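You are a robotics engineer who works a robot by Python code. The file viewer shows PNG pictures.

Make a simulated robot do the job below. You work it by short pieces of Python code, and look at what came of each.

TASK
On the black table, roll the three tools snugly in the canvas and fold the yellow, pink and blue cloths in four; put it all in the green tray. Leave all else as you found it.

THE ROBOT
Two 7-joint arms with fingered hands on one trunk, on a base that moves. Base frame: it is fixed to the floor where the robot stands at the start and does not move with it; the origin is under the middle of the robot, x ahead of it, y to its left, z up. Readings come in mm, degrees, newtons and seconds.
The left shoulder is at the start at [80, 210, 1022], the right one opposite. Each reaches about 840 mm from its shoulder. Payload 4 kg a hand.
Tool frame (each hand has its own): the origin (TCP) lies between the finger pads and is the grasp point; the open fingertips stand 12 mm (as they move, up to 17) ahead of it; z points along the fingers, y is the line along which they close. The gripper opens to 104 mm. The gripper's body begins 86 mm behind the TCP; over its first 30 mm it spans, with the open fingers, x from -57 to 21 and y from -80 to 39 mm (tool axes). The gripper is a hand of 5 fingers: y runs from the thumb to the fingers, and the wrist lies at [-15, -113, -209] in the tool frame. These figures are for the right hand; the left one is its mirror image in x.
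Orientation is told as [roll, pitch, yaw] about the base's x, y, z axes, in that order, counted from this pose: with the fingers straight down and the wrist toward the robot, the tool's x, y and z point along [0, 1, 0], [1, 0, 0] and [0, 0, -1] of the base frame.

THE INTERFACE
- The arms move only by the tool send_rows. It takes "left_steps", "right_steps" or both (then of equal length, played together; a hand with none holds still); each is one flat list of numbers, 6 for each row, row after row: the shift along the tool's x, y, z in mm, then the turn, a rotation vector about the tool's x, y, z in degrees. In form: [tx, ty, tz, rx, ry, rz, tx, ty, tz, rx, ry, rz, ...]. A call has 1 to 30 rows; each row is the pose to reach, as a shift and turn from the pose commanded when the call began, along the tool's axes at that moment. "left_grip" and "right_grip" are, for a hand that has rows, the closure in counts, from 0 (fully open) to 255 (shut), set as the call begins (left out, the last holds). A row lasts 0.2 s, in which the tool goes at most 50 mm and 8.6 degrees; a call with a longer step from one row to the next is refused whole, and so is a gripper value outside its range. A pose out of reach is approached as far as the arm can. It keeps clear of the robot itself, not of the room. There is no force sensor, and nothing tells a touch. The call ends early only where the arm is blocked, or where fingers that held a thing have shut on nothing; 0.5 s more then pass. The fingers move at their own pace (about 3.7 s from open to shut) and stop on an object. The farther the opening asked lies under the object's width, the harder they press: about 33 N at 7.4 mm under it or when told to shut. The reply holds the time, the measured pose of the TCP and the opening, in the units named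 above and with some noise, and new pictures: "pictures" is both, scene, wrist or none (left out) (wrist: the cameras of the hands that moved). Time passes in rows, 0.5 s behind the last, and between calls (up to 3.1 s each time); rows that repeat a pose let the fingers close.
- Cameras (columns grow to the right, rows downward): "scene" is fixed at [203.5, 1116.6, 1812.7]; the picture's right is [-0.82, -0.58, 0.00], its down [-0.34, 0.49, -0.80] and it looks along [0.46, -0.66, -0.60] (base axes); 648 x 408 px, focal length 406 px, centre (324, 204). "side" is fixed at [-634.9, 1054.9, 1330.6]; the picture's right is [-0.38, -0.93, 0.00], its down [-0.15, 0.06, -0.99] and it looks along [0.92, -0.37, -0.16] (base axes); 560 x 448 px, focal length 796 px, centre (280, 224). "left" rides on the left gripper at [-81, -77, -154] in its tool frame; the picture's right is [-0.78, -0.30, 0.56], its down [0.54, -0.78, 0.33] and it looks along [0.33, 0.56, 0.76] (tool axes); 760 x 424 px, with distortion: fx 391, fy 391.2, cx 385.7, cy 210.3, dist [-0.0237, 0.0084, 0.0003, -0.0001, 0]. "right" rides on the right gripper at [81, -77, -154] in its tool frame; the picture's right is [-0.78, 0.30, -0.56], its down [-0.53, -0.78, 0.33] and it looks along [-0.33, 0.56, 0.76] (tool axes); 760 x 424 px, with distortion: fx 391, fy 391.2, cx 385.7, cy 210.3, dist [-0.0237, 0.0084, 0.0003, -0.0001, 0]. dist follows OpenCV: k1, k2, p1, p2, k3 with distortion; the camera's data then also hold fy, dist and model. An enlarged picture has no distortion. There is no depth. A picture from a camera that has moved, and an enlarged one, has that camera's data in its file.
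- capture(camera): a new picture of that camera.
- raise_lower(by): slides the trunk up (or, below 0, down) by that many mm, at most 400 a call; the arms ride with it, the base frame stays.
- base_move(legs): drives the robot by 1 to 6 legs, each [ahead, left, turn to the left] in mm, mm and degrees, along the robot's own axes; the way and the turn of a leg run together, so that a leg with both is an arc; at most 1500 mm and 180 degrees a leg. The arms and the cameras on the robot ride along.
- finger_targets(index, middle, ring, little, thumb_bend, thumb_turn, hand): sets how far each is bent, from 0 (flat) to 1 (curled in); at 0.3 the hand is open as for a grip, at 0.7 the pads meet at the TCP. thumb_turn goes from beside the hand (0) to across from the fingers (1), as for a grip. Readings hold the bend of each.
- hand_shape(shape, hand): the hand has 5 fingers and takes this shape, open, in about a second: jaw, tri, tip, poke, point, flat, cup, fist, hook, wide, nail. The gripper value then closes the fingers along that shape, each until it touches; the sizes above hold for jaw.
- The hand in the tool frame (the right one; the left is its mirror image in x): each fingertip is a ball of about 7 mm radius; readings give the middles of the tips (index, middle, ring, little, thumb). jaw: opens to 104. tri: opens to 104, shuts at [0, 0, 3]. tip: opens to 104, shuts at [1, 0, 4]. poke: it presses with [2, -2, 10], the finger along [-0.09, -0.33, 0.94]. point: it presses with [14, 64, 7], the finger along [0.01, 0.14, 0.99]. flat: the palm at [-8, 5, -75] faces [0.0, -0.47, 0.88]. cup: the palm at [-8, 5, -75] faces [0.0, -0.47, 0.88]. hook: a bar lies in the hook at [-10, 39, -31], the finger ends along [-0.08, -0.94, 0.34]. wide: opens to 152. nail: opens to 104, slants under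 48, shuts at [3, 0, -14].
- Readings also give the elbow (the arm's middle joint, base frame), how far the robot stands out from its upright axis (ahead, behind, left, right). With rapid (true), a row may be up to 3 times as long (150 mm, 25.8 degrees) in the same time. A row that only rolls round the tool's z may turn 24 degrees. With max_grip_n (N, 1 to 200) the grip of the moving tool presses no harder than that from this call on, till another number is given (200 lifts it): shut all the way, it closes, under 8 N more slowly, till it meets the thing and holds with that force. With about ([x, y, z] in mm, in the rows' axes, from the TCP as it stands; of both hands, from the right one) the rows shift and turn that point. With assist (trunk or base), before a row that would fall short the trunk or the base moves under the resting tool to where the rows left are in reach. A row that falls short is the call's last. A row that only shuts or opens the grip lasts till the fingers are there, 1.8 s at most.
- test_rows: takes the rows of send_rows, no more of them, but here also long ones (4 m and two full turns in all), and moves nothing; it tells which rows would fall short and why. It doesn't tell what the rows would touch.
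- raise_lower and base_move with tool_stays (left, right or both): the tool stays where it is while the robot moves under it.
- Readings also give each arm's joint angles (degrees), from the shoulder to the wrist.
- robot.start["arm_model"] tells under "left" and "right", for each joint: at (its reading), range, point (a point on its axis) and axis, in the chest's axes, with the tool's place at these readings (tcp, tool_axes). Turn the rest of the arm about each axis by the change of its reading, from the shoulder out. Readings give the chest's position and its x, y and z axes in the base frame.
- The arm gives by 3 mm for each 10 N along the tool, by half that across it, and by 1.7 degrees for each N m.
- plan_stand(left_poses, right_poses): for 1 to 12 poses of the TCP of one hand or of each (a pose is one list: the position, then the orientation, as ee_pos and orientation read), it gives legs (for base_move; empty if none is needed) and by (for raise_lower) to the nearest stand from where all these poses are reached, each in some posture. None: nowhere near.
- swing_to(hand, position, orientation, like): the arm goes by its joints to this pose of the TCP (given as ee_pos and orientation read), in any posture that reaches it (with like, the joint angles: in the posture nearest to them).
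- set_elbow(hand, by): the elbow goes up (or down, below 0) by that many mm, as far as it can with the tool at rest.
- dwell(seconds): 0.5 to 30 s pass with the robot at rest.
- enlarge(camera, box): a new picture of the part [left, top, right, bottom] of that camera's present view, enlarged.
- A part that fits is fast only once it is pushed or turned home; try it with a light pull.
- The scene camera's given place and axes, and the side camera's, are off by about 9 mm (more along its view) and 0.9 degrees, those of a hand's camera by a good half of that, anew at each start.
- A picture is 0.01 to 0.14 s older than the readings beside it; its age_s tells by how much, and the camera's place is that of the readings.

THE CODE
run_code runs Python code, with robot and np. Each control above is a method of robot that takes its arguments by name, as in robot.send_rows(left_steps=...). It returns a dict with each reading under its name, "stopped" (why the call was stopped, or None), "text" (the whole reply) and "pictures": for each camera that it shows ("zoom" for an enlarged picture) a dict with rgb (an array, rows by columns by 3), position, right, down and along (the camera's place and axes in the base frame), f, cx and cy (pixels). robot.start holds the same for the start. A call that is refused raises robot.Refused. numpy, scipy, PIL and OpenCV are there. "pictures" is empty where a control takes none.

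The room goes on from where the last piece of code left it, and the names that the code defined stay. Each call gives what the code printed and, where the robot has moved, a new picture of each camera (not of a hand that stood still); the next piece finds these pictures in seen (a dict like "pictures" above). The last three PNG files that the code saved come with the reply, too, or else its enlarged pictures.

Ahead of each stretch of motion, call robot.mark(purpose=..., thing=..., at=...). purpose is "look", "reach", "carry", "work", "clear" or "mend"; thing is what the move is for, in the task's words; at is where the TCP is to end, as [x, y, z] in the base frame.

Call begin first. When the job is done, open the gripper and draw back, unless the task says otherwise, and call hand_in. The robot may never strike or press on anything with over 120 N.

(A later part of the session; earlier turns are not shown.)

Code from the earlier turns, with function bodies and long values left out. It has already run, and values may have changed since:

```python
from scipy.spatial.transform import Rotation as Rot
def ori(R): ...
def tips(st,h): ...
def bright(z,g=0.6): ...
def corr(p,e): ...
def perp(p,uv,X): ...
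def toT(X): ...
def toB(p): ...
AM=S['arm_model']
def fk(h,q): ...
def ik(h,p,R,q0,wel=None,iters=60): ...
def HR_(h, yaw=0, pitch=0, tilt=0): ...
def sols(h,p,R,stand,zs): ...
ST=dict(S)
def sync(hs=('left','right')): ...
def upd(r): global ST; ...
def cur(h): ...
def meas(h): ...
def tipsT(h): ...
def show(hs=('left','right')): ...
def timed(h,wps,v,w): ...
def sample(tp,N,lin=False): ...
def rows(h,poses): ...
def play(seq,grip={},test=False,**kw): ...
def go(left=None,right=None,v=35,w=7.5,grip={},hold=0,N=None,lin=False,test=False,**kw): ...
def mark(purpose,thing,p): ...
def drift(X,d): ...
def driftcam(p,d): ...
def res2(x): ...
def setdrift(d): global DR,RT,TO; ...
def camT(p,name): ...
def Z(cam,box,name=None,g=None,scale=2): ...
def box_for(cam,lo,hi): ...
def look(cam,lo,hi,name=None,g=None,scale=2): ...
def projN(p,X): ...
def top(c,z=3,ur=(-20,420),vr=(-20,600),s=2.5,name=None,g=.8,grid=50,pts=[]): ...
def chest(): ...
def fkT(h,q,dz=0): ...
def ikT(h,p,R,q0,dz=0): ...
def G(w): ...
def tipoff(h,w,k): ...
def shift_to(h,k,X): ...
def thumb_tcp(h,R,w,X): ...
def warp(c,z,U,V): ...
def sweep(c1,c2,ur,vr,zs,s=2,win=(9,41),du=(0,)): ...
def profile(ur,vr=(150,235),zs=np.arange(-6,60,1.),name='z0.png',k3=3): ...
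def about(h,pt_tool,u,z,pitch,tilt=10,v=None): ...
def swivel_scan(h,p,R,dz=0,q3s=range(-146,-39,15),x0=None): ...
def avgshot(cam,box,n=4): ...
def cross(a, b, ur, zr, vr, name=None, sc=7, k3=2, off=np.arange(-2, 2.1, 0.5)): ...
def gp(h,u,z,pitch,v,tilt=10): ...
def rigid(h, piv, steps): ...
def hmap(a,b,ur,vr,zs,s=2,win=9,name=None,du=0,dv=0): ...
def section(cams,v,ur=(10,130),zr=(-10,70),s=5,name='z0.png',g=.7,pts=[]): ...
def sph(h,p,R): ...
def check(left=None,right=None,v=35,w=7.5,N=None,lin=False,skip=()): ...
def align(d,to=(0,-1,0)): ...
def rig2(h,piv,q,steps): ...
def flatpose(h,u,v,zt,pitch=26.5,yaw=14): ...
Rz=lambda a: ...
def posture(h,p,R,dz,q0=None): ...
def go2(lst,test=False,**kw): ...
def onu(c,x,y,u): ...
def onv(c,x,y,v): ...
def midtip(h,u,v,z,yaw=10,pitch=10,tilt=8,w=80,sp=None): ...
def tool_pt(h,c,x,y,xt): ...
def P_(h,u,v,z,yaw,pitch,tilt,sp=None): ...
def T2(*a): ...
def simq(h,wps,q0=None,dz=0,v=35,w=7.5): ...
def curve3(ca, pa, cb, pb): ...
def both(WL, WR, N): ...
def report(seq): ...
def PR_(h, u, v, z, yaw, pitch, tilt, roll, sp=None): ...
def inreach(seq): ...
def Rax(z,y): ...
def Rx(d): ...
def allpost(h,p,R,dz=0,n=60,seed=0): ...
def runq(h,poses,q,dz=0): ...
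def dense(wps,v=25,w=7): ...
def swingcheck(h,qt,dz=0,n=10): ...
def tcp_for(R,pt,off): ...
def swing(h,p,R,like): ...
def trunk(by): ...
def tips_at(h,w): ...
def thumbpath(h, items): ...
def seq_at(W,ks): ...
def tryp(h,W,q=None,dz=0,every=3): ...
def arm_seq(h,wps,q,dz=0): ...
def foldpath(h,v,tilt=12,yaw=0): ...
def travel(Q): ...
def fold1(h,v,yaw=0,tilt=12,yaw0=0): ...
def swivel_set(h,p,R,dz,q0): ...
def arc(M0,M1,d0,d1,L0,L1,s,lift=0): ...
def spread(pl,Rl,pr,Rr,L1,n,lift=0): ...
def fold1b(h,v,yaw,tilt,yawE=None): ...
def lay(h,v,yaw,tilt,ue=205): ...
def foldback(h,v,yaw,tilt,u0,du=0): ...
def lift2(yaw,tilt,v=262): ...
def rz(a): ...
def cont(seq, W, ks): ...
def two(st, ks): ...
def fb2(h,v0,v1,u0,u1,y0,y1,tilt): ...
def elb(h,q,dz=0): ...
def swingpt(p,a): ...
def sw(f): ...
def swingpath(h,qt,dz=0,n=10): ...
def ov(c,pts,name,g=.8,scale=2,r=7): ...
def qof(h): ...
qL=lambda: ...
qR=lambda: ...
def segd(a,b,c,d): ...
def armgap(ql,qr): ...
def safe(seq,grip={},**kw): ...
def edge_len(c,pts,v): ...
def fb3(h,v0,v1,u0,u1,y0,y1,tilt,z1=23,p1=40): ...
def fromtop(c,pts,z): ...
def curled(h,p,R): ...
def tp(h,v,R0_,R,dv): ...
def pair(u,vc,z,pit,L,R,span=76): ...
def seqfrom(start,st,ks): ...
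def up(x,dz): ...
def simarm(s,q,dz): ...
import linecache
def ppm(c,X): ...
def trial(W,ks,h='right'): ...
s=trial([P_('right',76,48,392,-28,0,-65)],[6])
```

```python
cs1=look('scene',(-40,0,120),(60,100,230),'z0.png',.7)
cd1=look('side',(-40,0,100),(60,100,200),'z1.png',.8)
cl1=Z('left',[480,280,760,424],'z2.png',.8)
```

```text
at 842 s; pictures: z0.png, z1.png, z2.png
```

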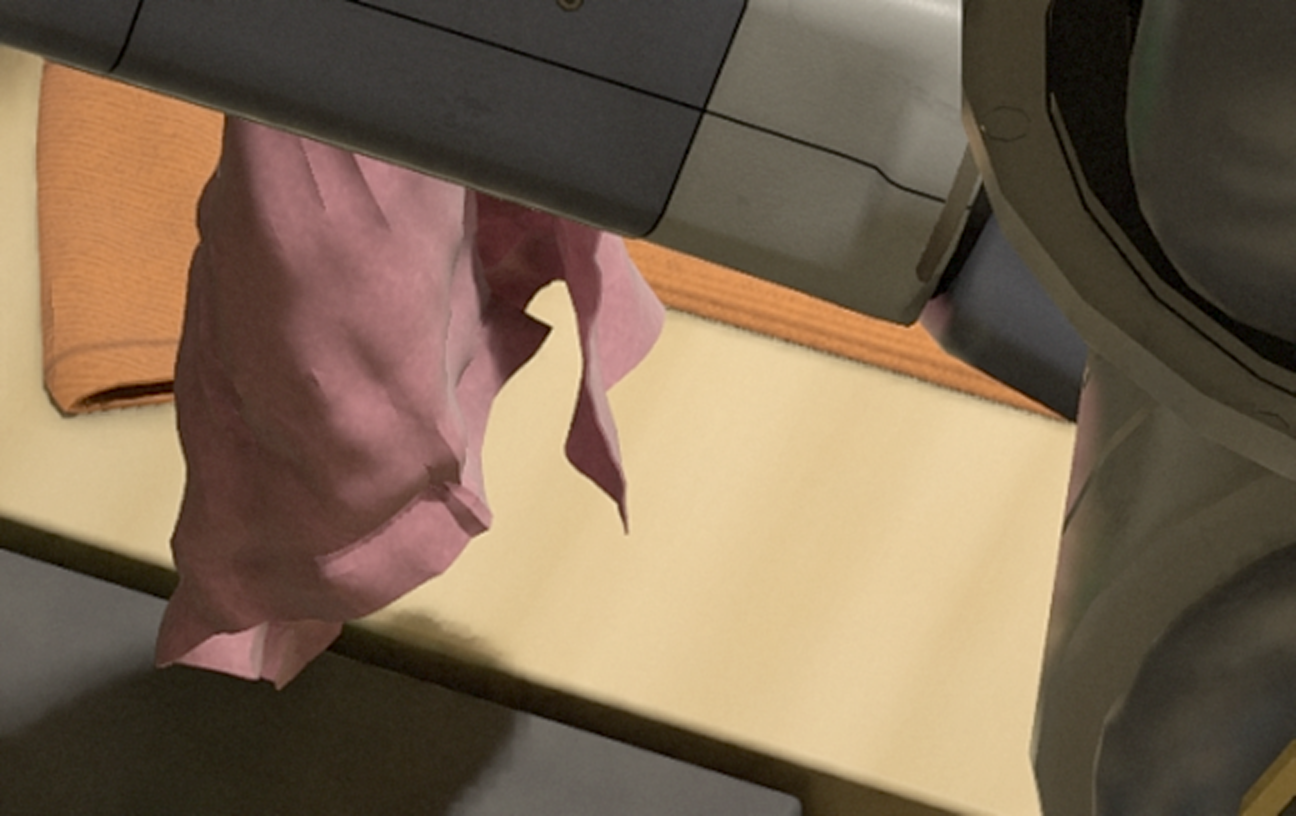

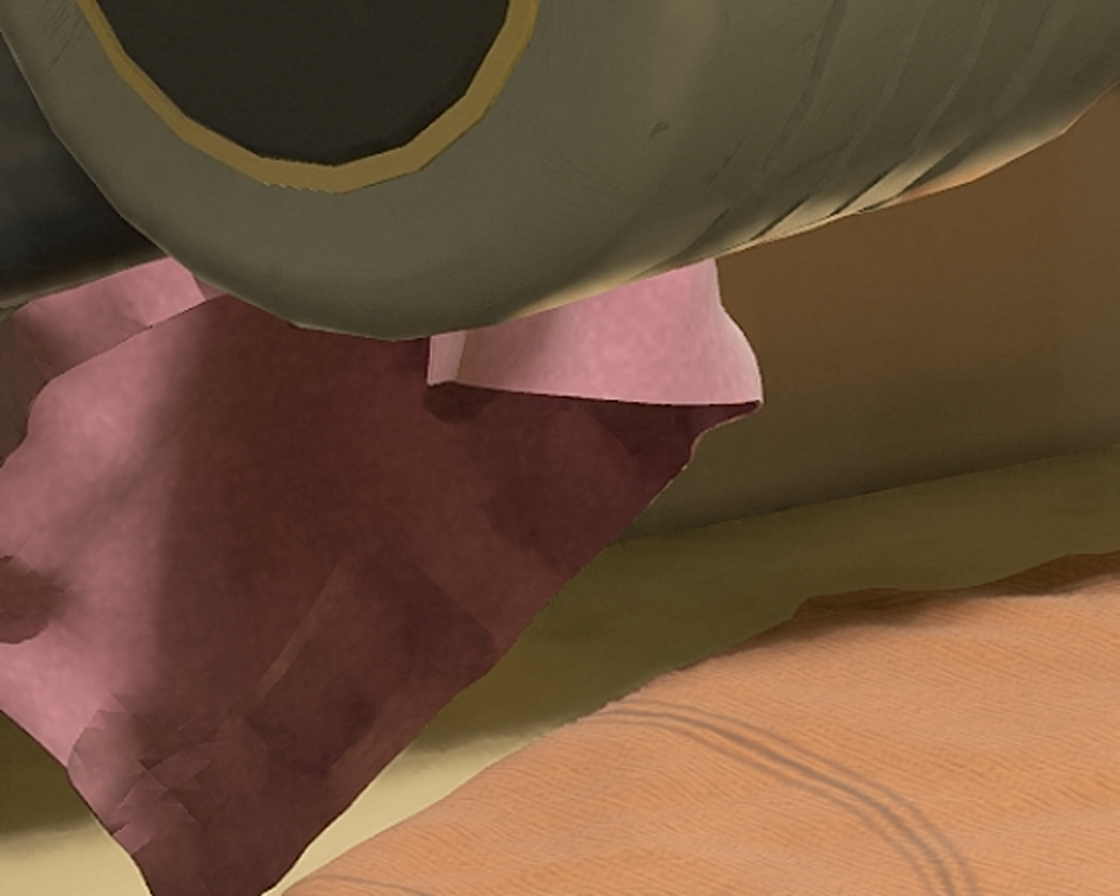

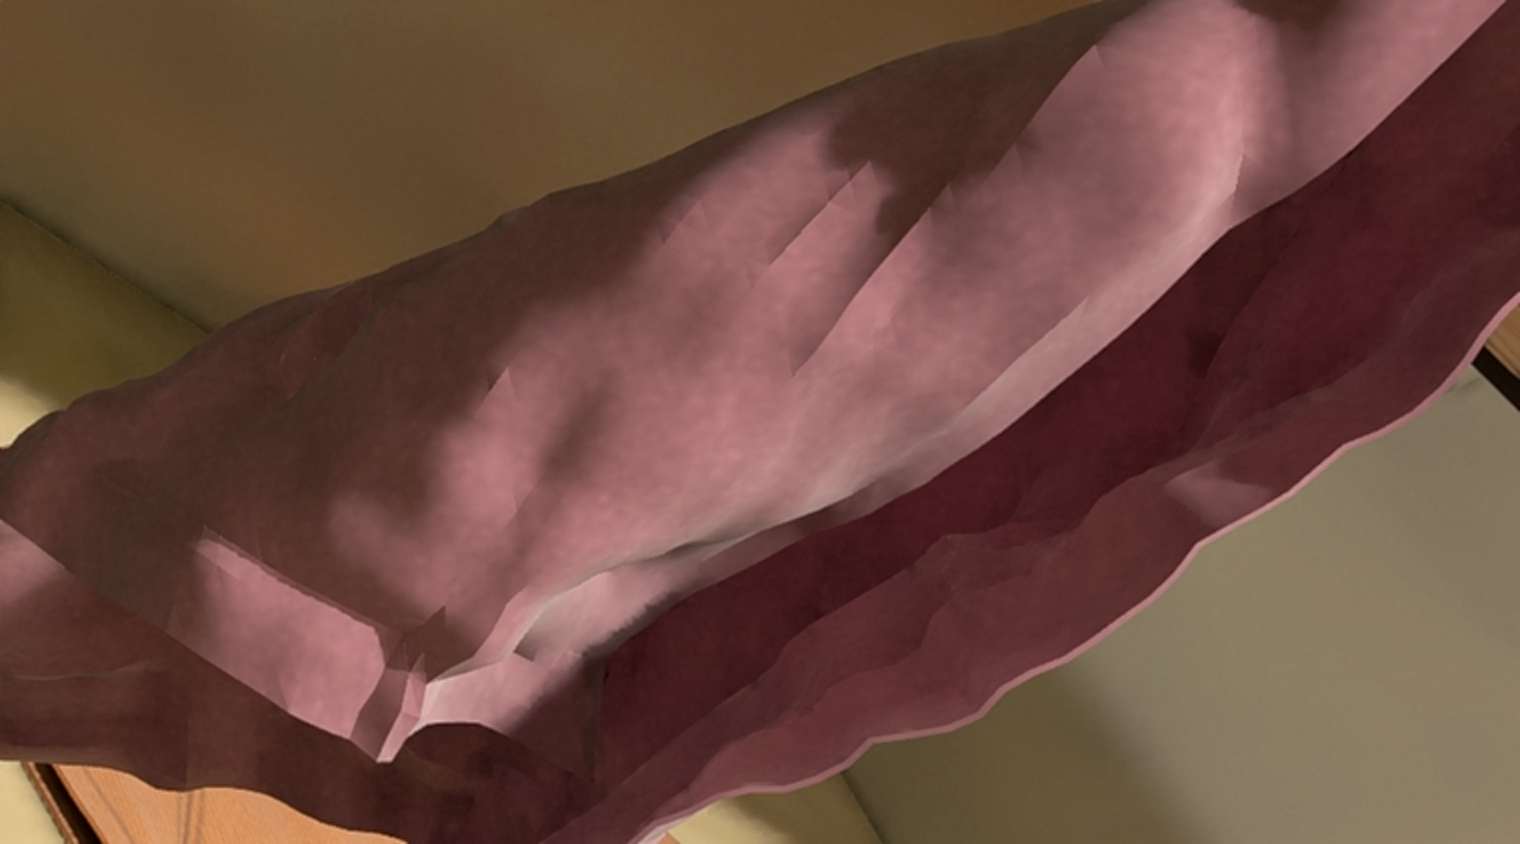

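```python
D,e=T2((cs1,627,533),(cd1,428,384));print('D',D,e,np.linalg.norm(D-meas('right')[0]))
print('kink',T2((cs1,567,455),(cd1,455,381)),T2((cs1,665,312),(cd1,762,402)))
print('low',curve3(cd1,[(428,384),(455,381),(500,386),(560,394),(620,402),(700,405),(762,402)],cs1,[(627,533),(620,505),(567,457),(580,420),(606,392),(650,350),(665,312)]))
print('up',curve3(cl1,[(665,830),(720,795),(800,778),(870,742),(980,712),(1005,688),(1150,597),(1200,543)],cs1,[(627,533),(626,490),(610,420),(598,370),(594,330),(602,280),(597,232),(590,150)]))
print('B',T2((cs1,550,327),(cl1,595,778)),'kink',T2((cs1,490,525),(cl1,385,760)))
```

```text
D [  6.3  76.  161.7] [0.2, 0.2] 243.18509272927176
kink (array([ 30.6,  53.3, 153.8]), [0.1, 0.1]) (array([ 34.5,  -7.3, 140.4]), [0.3, 0.3])
low [[6.3, 76.0, 161.7, 0.2], [11.5, 67.5, 159.7, 0.0], [33.0, 43.3, 151.0, 0.0], [34.0, 31.4, 147.8, 0.1], [33.4, 20.5, 144.9, 0.1], [32.0, 6.2, 142.7, 0.0], [34.5, -7.3, 140.4, 0.3]]
up [[56.6, -17.5, 168.3, 0.0], [52.0, -5.9, 183.4, 0.7], [40.7, 15.5, 202.2, 0.0], [36.3, 25.7, 216.7, 0.3], [22.9, 52.1, 237.5, 0.0], [24.6, 50.1, 241.6, 0.4], [14.4, 74.8, 266.3, 2.0], [11.0, 85.2, 275.6, 3.5]]
B (array([ 37.5,  47.5, 184.1]), [1.2, 1.2]) kink (array([ 28.8,  96.5, 175.4]), [1.2, 1.2])
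at 842 s; pictures: none, as the robot has not moved
```

```python
RL=HR_('left',-29,0,90);yL,zL=RL[:,1],RL[:,2];print(yL.round(2),zL.round(2))
pq=40.5*yL+(-41-3.5)*zL+np.array([0,0,174.])
s=trial([(pq-120*zL+[0,0,10],HR_('left',-28,2,88)),(pq-50*zL,RL)],[5,10],'left');print(pq)
mark('reach','pink cloth: its free corner',pq)
safe(s,{'left':G(22)},max_grip_n=20);show(['left'])
cl1=look('left',pq-[35,35,35],pq+[35,45,45],'z0.png',.7)
cs1=look('scene',pq-[50,45,45],pq+[45,70,50],'z1.png',.7)
cd1=look('side',pq-[50,45,45],pq+[45,70,50],'z2.png',.8)
```

```text
[0.9 0.5 0. ] [ 0.5 -0.9 -0. ]
(24, np.float64(0.0), 30, 7) [[33.0, -42.0, -24.0, 77.0, 129.0, -53.0, -76.0], [48.0, -39.0, -39.0, 66.0, 130.0, -51.0, -83.0]]
rows 10 span 241 295 {'rtray': (27, 9, 9)}
max step 38.0
[ 13.8  58.6 174. ]
left t 844.6 pos [ -9.3 102.1 174.3] err [ 1.1 -0.2  0.3] rot err [0.  0.1 0.2] open 22.6 elbow [-417.  330.  355.] q [ 33. -32. -44.  66. 156. -44. -95.]
at 845 s; pictures: scene, left, side, z0.png, z1.png, z2.png
```

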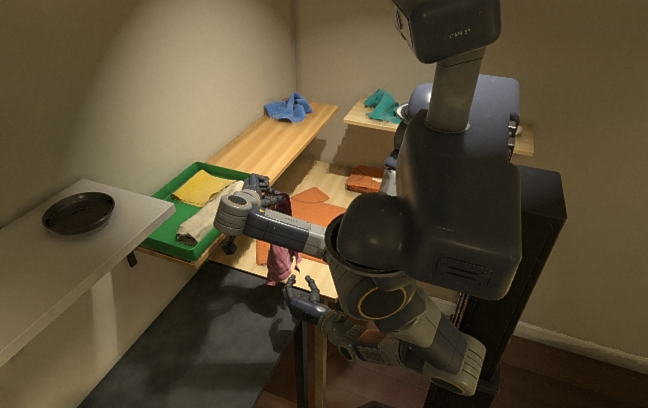

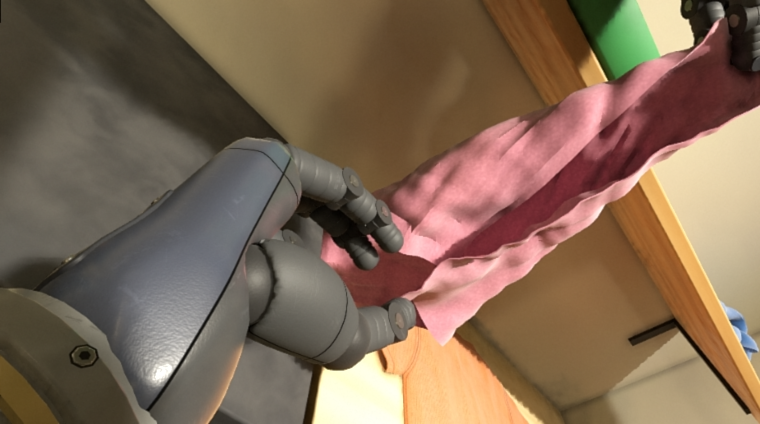

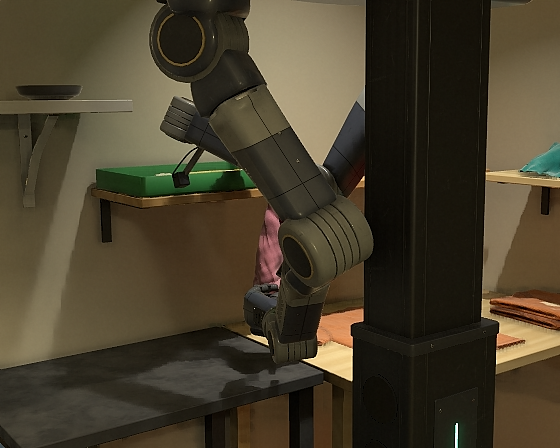

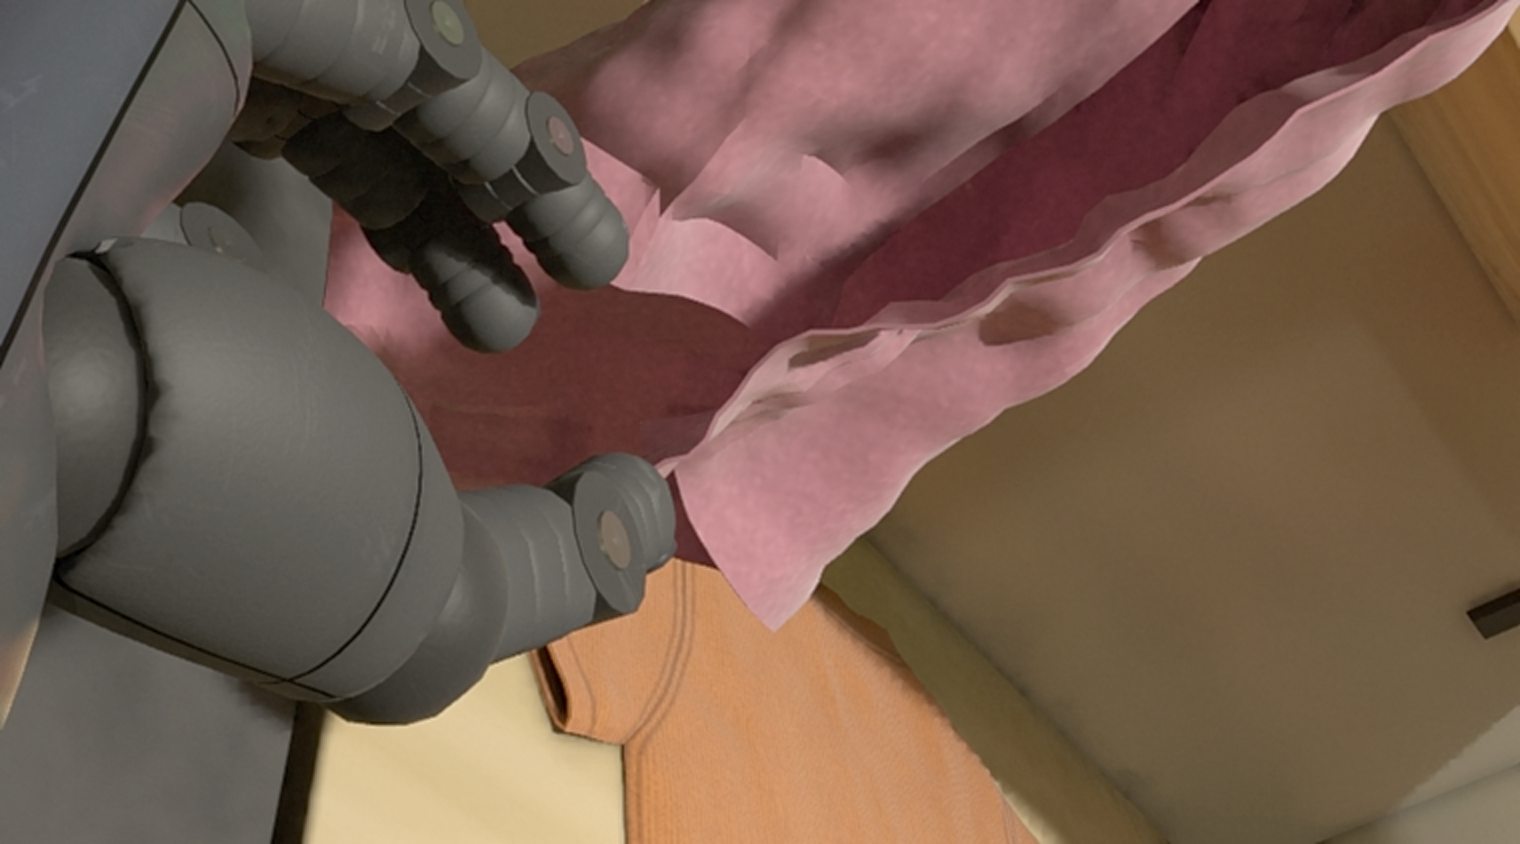

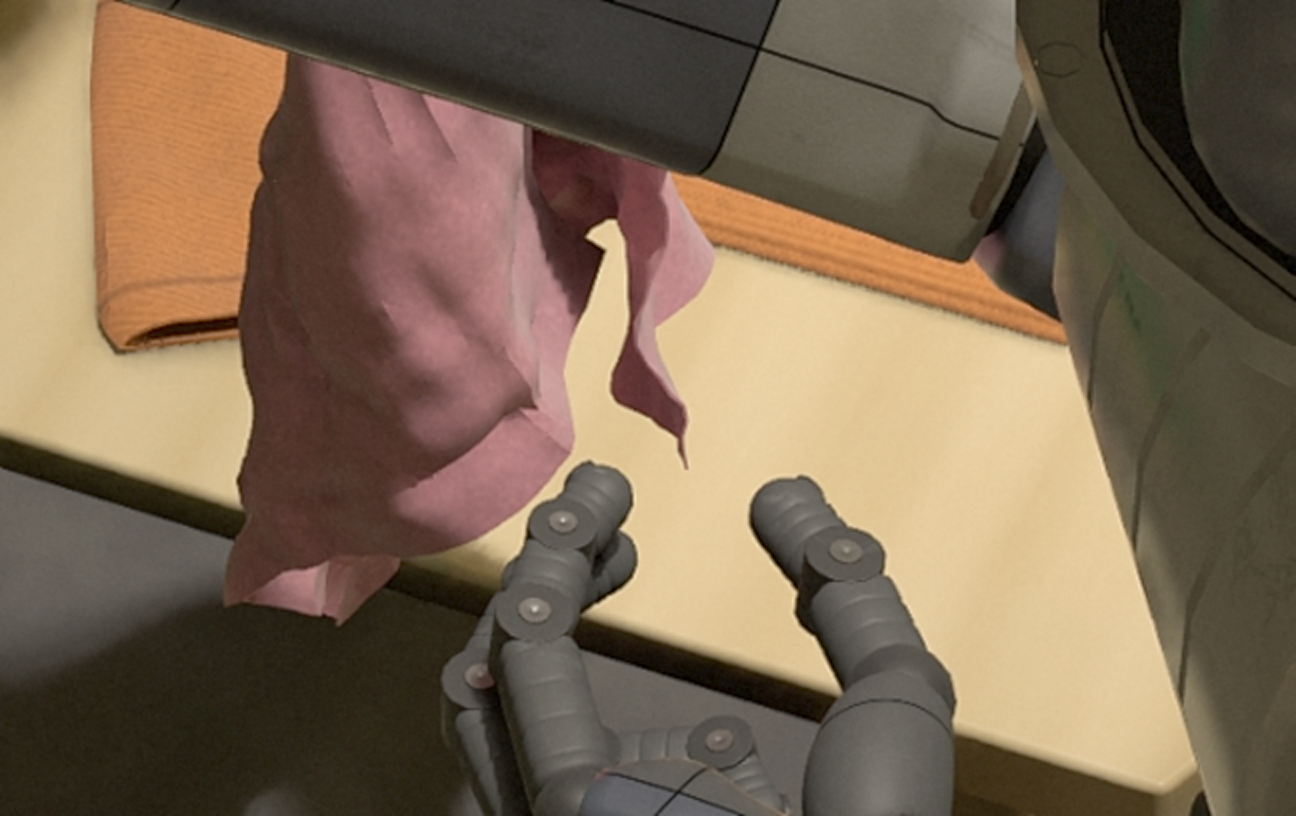

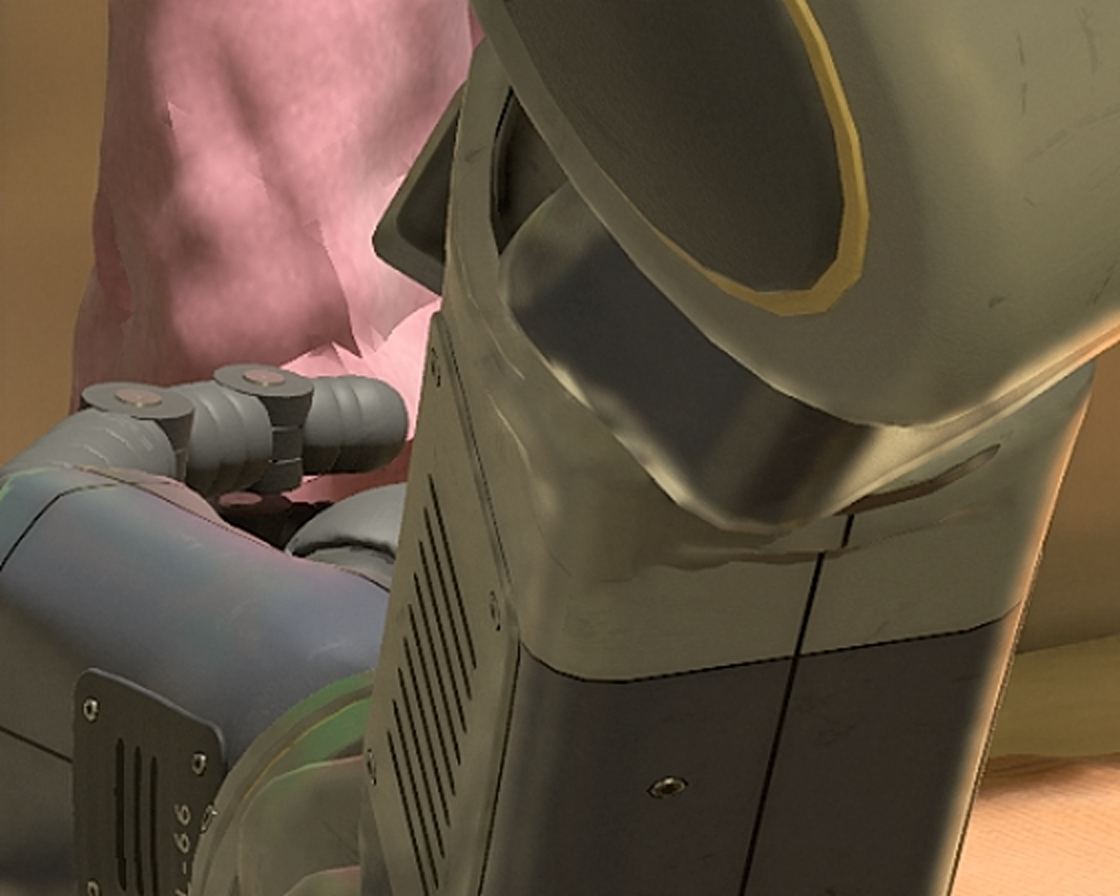

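```python
p,R=meas('left')
D,e=T2((cl1,655,470),(cs1,687,468));print('D',D,e,(R.T@(D-p)).round(1))
X,e=T2((cl1,775,630),(cs1,713,255));print('far kink',X,e)
U=curve3(cl1,[(690,455),(710,425),(745,385),(790,340),(870,328),(960,315),(1010,285),(1090,262),(1130,225)],cs1,[(687,468),(686,410),(660,360),(646,310),(650,280),(666,240),(666,175),(660,100)])
for x in U: print('up',x,(R.T@(np.array(x[:3])-p)).round(1))
Lw=curve3(cl1,[(678,475),(690,520),(720,575),(750,610)],cs1,[(687,468),(680,440),(615,400),(615,370),(630,335),(660,320),(700,290),(713,255)])
for x in Lw: print('low',x,(R.T@(np.array(x[:3])-p)).round(1))
Lw=curve3(cl1,[(615,288),(680,296),(745,325)],cs1,[(560,470),(573,445),(565,400),(570,340),(605,250)])
for x in Lw: print('flap',x,(R.T@(np.array(x[:3])-p)).round(1))
print(AM['left']['range'],np.round(ST['left_fingertips'],1))
s=trial([(pq,RL)],[5],'left');print(inreach(s))
```

```text
D [  1.7  76.1 167.7] [2.9, 2.9] [ 6.6 -3.1 28.1]
far kink [ 33.   -1.6 143.5] [0.5, 0.5]
up [8.6, 66.6, 171.0, 0.0] [ 3.2 -1.7 39.7]
up [7.8, 70.3, 177.5, 0.0] [-3.3 -0.6 36.1]
up [9.8, 71.9, 185.5, 0.0] [-11.3   1.9  35.7]
up [11.4, 73.7, 195.3, 0.0] [-21.1   4.1  34.9]
up [16.0, 64.5, 204.4, 0.0] [-30.2   3.7  45.1]
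up [14.8, 59.1, 216.7, 0.1] [-42.5  -0.   49.2]
up [14.5, 59.5, 225.5, 0.0] [-51.3  -0.1  48.7]
up [18.1, 52.8, 236.3, 0.0] [-62.1  -0.3  56.3]
up [16.6, 56.4, 244.3, 0.0] [-70.1   0.2  52.4]
low [34.8, 42.7, 152.6, 0.0] [21.6  9.5 73.4]
low [38.7, 28.6, 145.1, 0.0] [29.   6.1 87.6]
low [34.3, 17.3, 143.4, 0.1] [30.7 -3.3 95.4]
low [30.8, 9.1, 144.3, 0.0] [ 29.8 -10.3 100.8]
flap [23.4, 90.5, 175.4, 0.0] [-1.2 22.8 26.1]
flap [29.9, 78.6, 179.6, 0.0] [-5.4 22.7 39.6]
flap [34.4, 63.7, 182.6, 0.0] [-8.4 19.4 54.8]
[[-107.0, 107.0], [-66.0, 124.0], [-147.0, 147.0], [2.0, 147.0], [-164.0, 164.0], [-115.0, 115.0], [-172.0, 172.0]] [[ -9.2  19.2   3.6]
 [  9.3  17.9   3.8]
 [ 24.8  -6.4 -55. ]
 [ 35.2  -7.7 -61.4]
 [  0.2 -18.9   2.5]]
(7, np.float64(0.0), 76, 3) [[48.0, -31.0, -58.0, 59.0, 156.0, -43.0, -99.0]]
rows 5 span 227 237 {'rtray': (27, 4, 9)}
max step 10.0
left hand would fall short: row 4, 5 (row 4: the arm would meet the robot's body; short by 8.0 mm and 0.0 degrees; another posture of the arm reaches the last pose; with assist the robot looks for a place from which the rows are in reach)
False
at 845 s; pictures: scene, side
```

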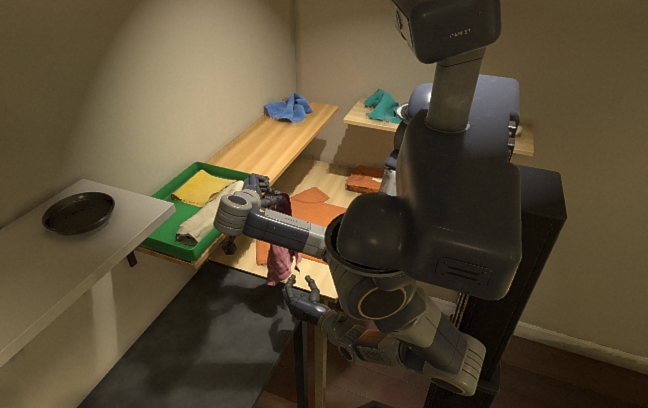

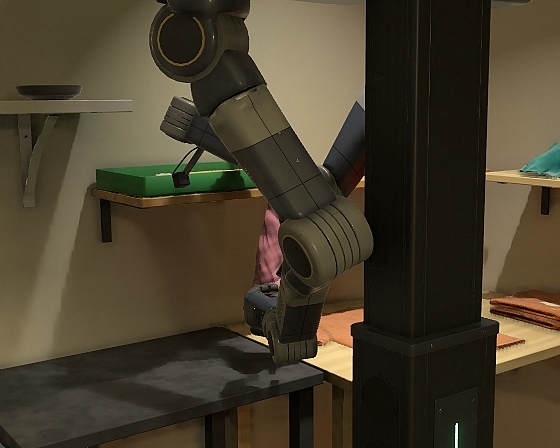

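```python
p0,R0_=cur('left');pf=p0+R0_@[-1,-5,49]
for a in[(-22,0,88),(-18,0,88),(-14,0,86),(-20,0,80),(-20,8,88)]:
    R=HR_('left',*a);s=seq_at({'left':[(p0+R0_@[0,-6,22],HR_('left',(a[0]*2-29)/3,a[1]*2/3,(a[2]*2+90)/3)),(pf,R)]},[3,7]);print(a,inreach(s))
```

```text
(-22, 0, 88) True
(-18, 0, 88) True
(-14, 0, 86) True
(-20, 0, 80) True
(-20, 8, 88) True
at 845 s; pictures: scene, side
```

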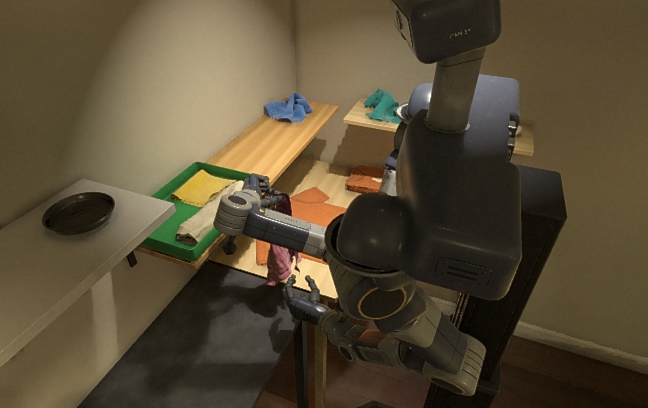

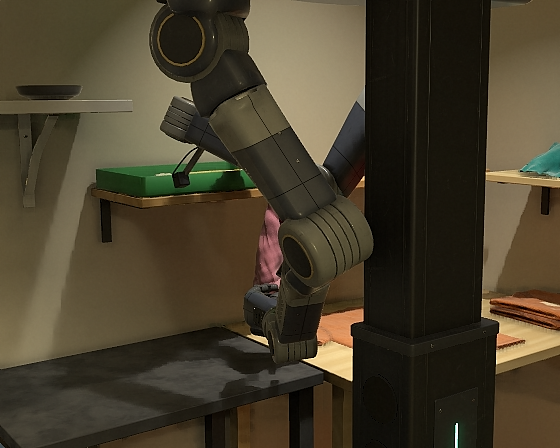

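```python
R=HR_('left',-22,0,88);s=seq_at({'left':[(p0+R0_@[0,-6,22],HR_('left',-25,0,89)),(pf,R)]},[3,7])
mark('reach','pink cloth: its free corner',pf)
safe(s);show(['left'])
cl1=look('left',pf-[30,30,30],pf+[30,35,40],'z0.png',.7)
cs1=look('scene',pf-[45,45,45],pf+[45,50,50],'z1.png',.7)
```

```text
left t 846.7 pos [ 10.2  56.2 175. ] err [ 1.2 -0.8  0. ] rot err [-0.   0.3  0.4] open 22.6 elbow [-391.  324.  344.] q [ 42. -28. -56.  64. 150. -37. -92.]
at 847 s; pictures: scene, left, side, z0.png, z1.png
```

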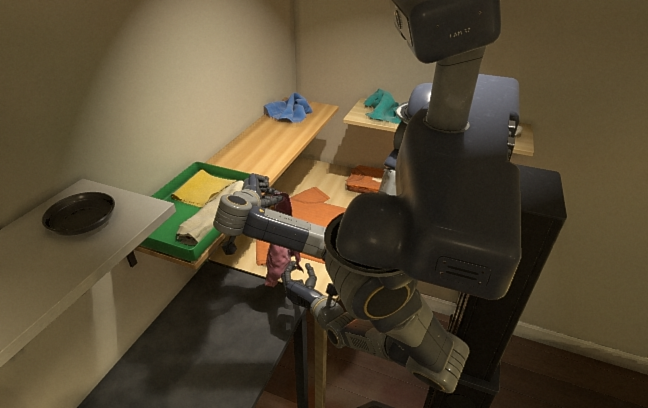

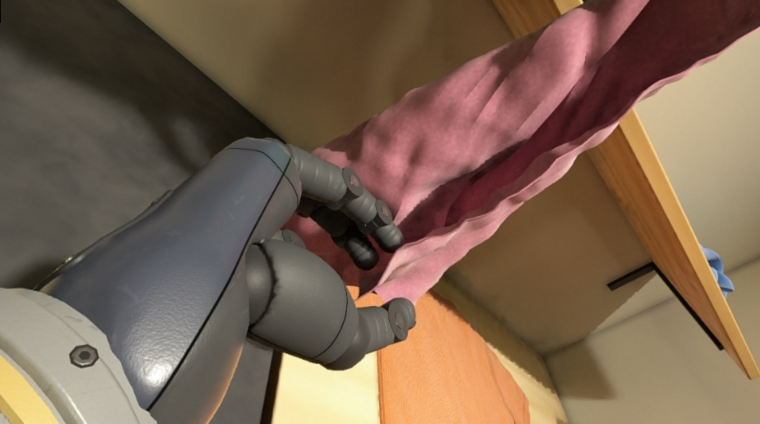

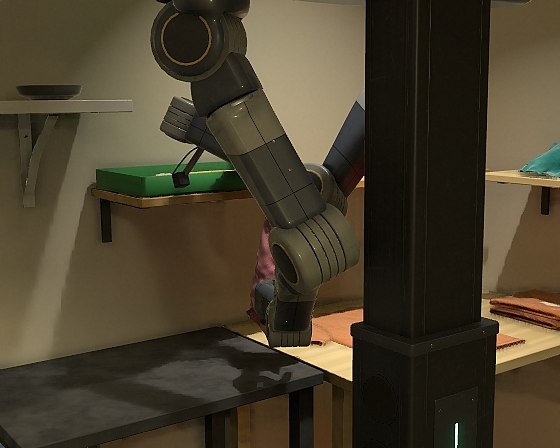

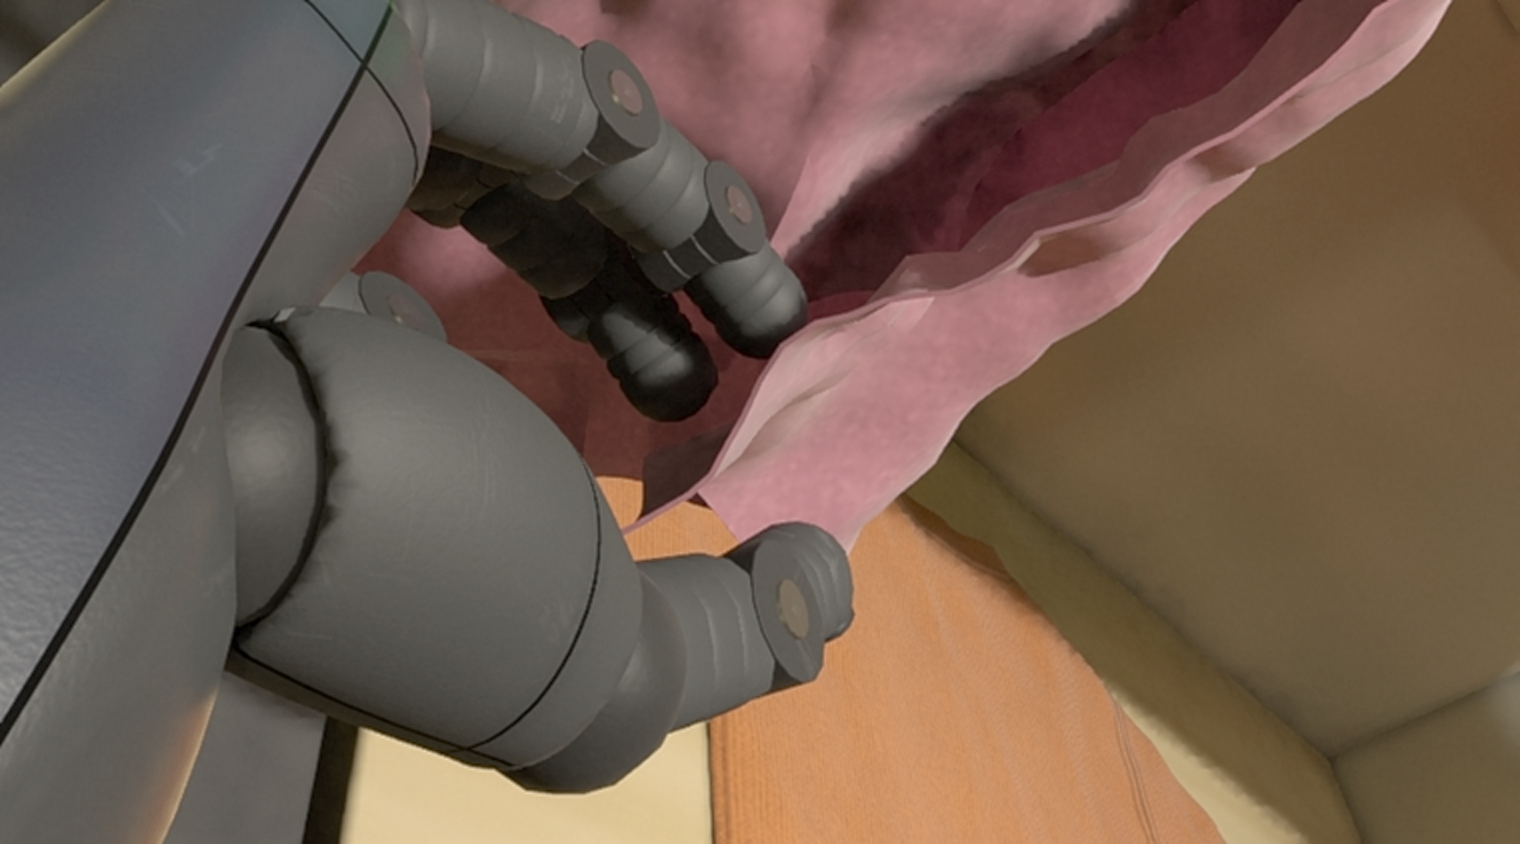

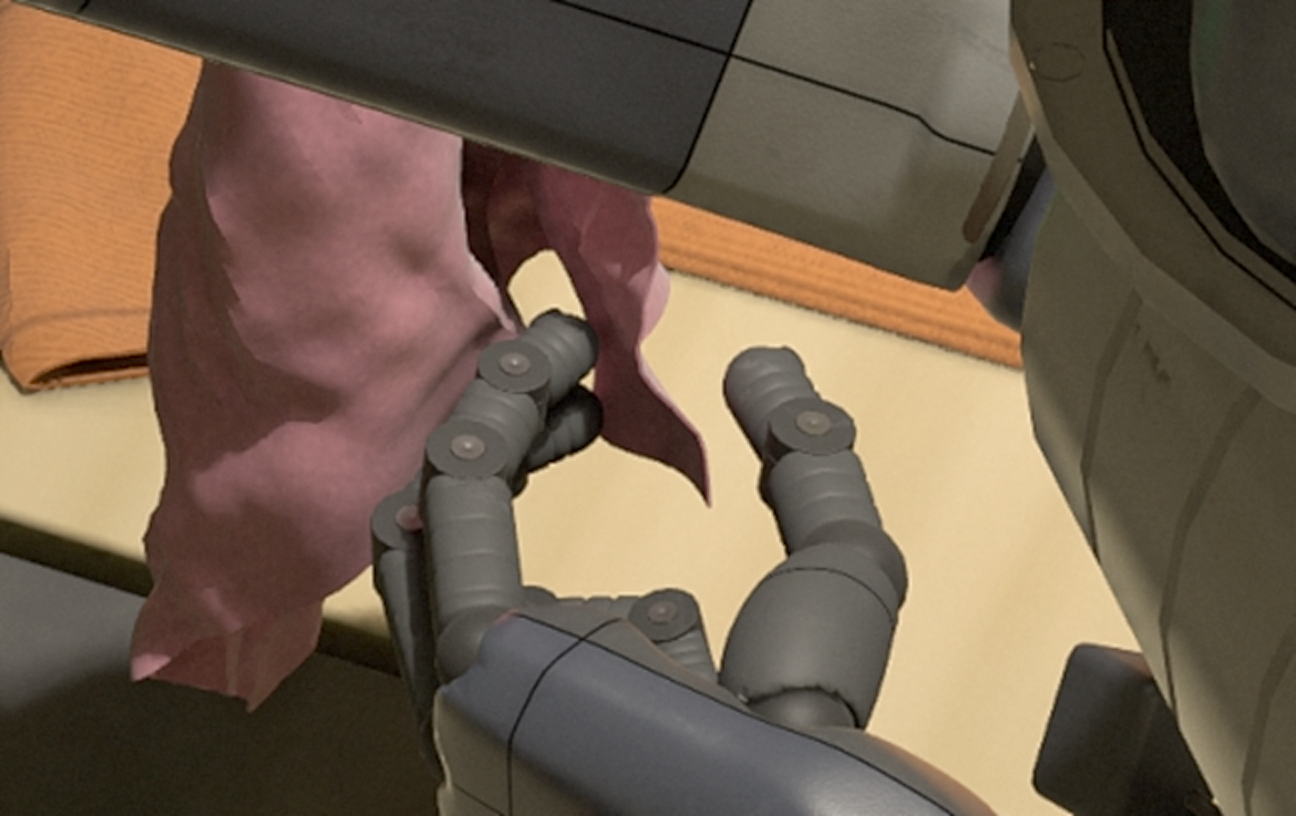

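```python
p,R=meas('left')
U=curve3(cl1,[(630,528),(690,493),(715,470),(745,410),(780,348),(815,322),(880,302),(940,292)],cs1,[(712,515),(709,503),(706,450),(690,420),(660,380),(640,350),(645,310),(658,260),(652,200)])
for x in U: print('up',x,(R.T@(np.array(x[:3])-p)).round(1))
```

```text
up [-5.1, 68.8, 166.8, 0.1] [  8.9  -9.3 -17.2]
up [-4.0, 67.3, 175.8, 0.0] [ -0.2  -8.9 -15.7]
up [-2.5, 67.0, 179.6, 0.0] [ -4.   -7.6 -15. ]
up [-4.1, 73.7, 190.1, 0.0] [-14.3  -6.6 -22.2]
up [-2.8, 77.4, 198.7, 0.0] [-22.8  -4.  -25.4]
up [5.3, 71.5, 200.1, 0.0] [-24.5   1.2 -16.9]
up [8.7, 66.0, 206.3, 0.0] [-30.9   2.2 -10.8]
up [8.3, 62.5, 212.9, 0.0] [-37.6   0.5  -8. ]
at 847 s; pictures: none, as the robot has not moved
```

```python
p0,R=cur('left')
play({'left':[(p0+R@[-2,0,-1],R)]},{'left':255},max_grip_n=20);show(['left'])
pf=meas('left')[0]
cl1=look('left',pf-[30,30,30],pf+[30,35,40],'z0.png',.7)
cs1=look('scene',pf-[45,45,45],pf+[45,50,50],'z1.png',.7)
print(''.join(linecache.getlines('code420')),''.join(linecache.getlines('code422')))
```

```text
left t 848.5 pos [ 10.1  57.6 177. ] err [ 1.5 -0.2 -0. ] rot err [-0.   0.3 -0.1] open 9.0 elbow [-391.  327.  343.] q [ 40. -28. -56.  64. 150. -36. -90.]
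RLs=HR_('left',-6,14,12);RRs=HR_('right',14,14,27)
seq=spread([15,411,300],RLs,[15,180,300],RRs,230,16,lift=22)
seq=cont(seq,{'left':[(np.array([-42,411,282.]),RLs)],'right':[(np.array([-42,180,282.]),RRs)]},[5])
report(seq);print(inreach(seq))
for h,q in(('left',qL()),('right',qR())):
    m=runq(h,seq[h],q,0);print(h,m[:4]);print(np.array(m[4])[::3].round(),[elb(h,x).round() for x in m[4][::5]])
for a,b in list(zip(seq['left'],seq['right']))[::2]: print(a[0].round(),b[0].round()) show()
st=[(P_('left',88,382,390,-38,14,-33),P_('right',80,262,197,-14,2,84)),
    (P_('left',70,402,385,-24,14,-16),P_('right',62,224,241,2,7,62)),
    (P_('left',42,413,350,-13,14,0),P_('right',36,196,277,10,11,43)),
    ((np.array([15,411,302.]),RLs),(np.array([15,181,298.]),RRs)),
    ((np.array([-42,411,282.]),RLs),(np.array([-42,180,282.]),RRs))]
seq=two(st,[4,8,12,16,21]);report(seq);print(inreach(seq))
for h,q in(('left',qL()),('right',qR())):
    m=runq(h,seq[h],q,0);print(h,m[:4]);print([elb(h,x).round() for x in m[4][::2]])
at 849 s; pictures: scene, left, side, z0.png, z1.png
```

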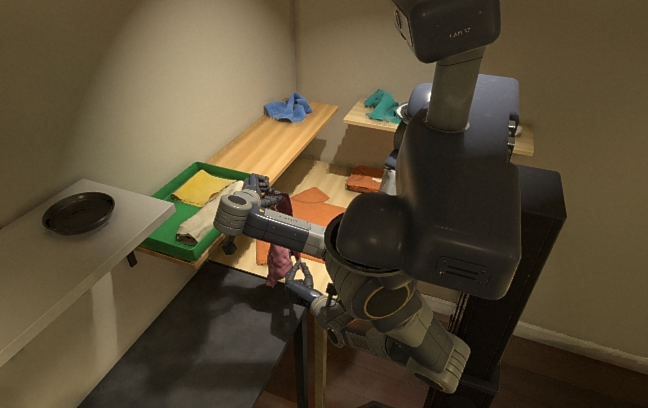

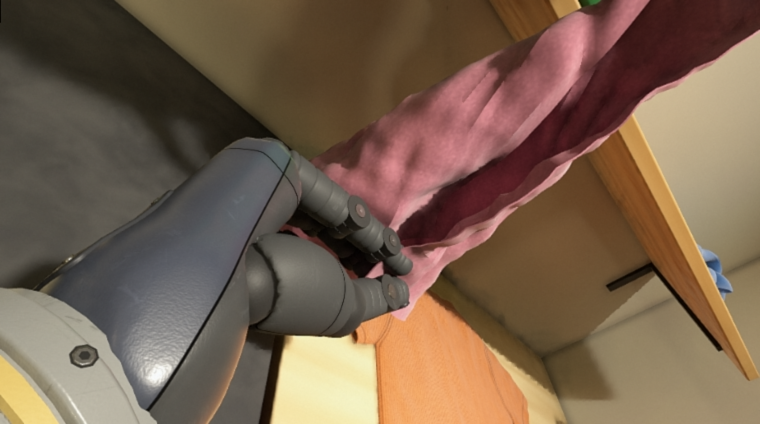

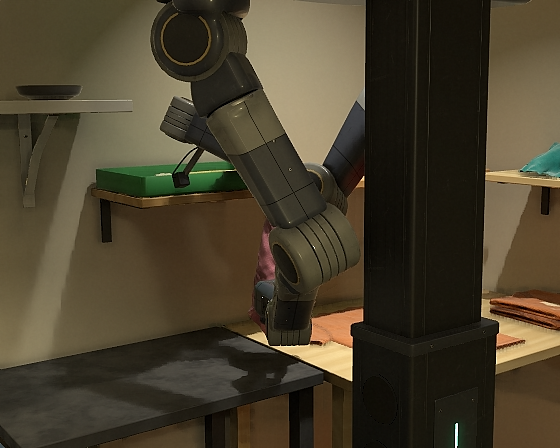

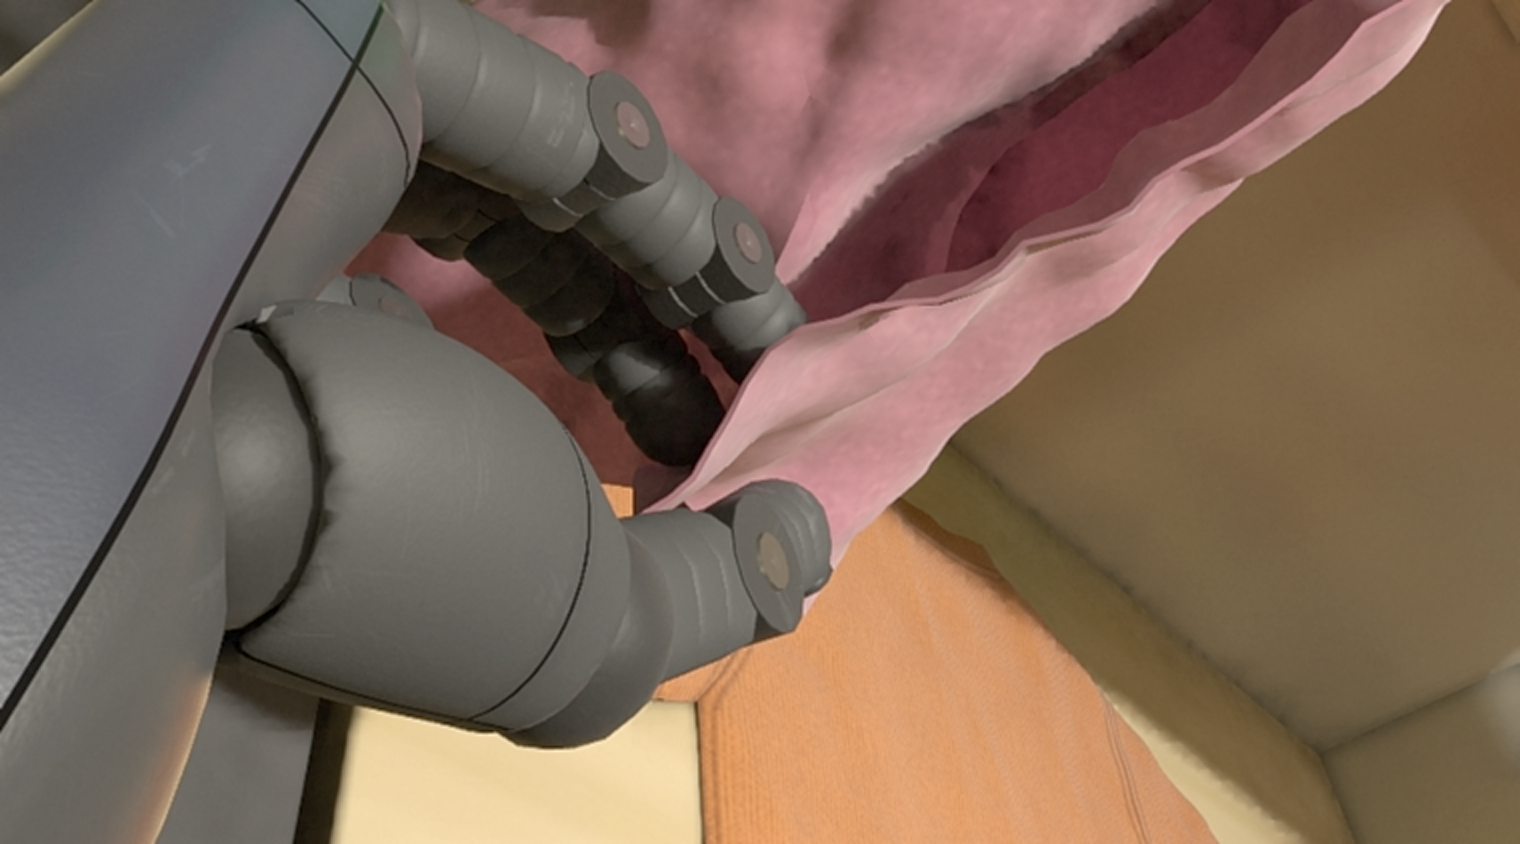

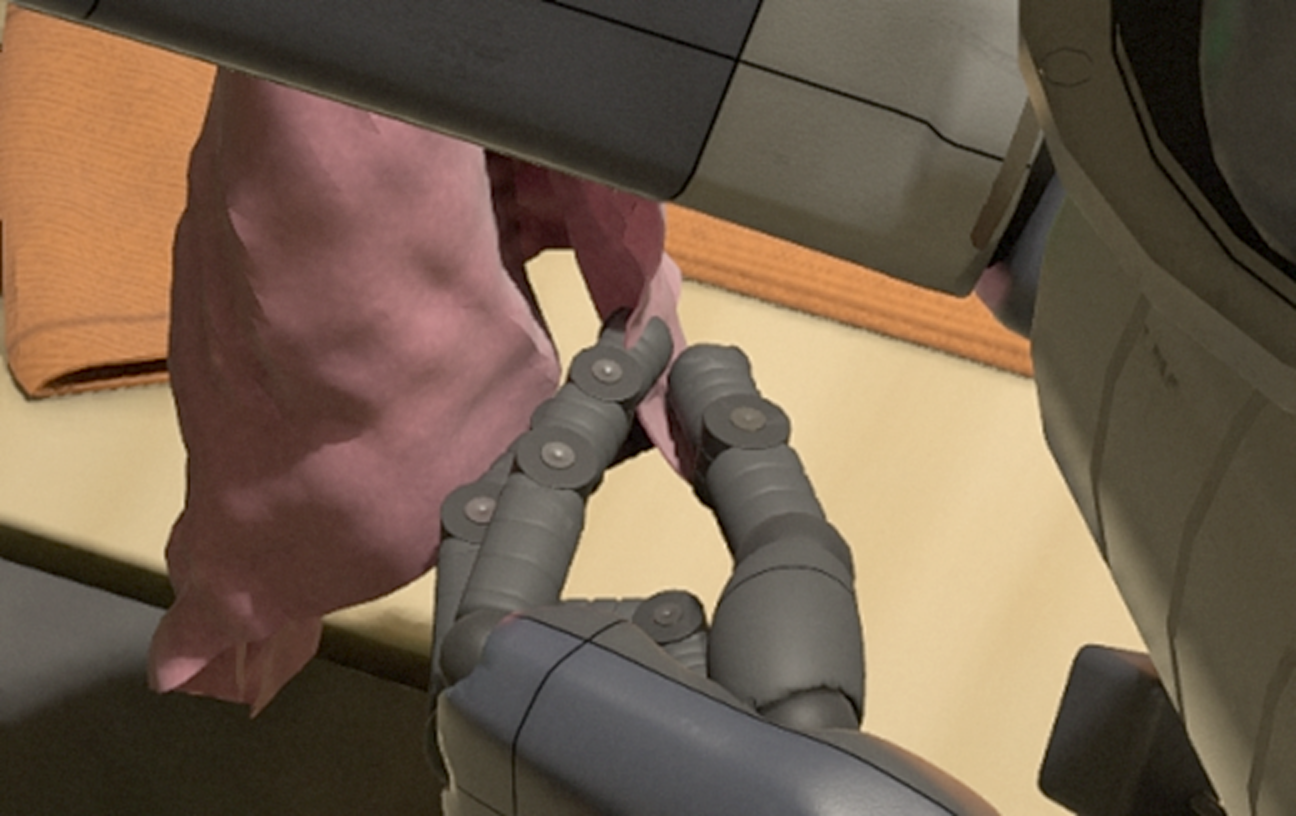

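```python
st=[(P_('left',32,165,212,-8,6,68),P_('right',75,50,383,-18,8,-42)),
    (P_('left',50,255,285,-4,12,38),P_('right',70,52,338,-4,14,-10)),
    (P_('left',70,308,352,-12,14,2),P_('right',66,115,272,4,14,24)),
    (P_('left',85,345,390,-26,10,-30),P_('right',62,190,248,2,12,42)),
    (P_('left',88,362,392,-32,6,-54),P_('right',55,245,215,-4,10,55))]
seq=two(st,[5,11,17,23,28]);report(seq);print(inreach(seq))
simarm(seq,{'left':qL(),'right':qR()},0)
for h in seq:
    print(h,max(np.degrees(Rot.from_matrix(a[1].T@b[1]).magnitude()) for a,b in zip([cur(h)]+seq[h],seq[h])).round(1))
pf=meas('left')[0]
cl1=look('left',pf-[30,30,30],pf+[30,35,40],'z0.png',.7)
cs1=look('scene',pf-[45,45,45],pf+[45,50,50],'z1.png',.7)
```

```text
rows 28 span 205 221 {'rtray': (30, 0, 9), 'hands': (64, 14, (0, 0)), 'lupper': (33, 27, 6), 'ltray': (27, 27, 0)}
True
   left (2, np.float64(0.0), 106, 20) [ -52.   39.   21.   82.  -89. -113.    7.] [-164.  272.  357.]
   right (13, np.float64(0.0), 202, 12) [-64. -20.  27.  99.  19. -12.  49.] [-322. -113.  327.]
left 6.4
right 6.3
at 854 s; pictures: scene, side, z0.png, z1.png
```

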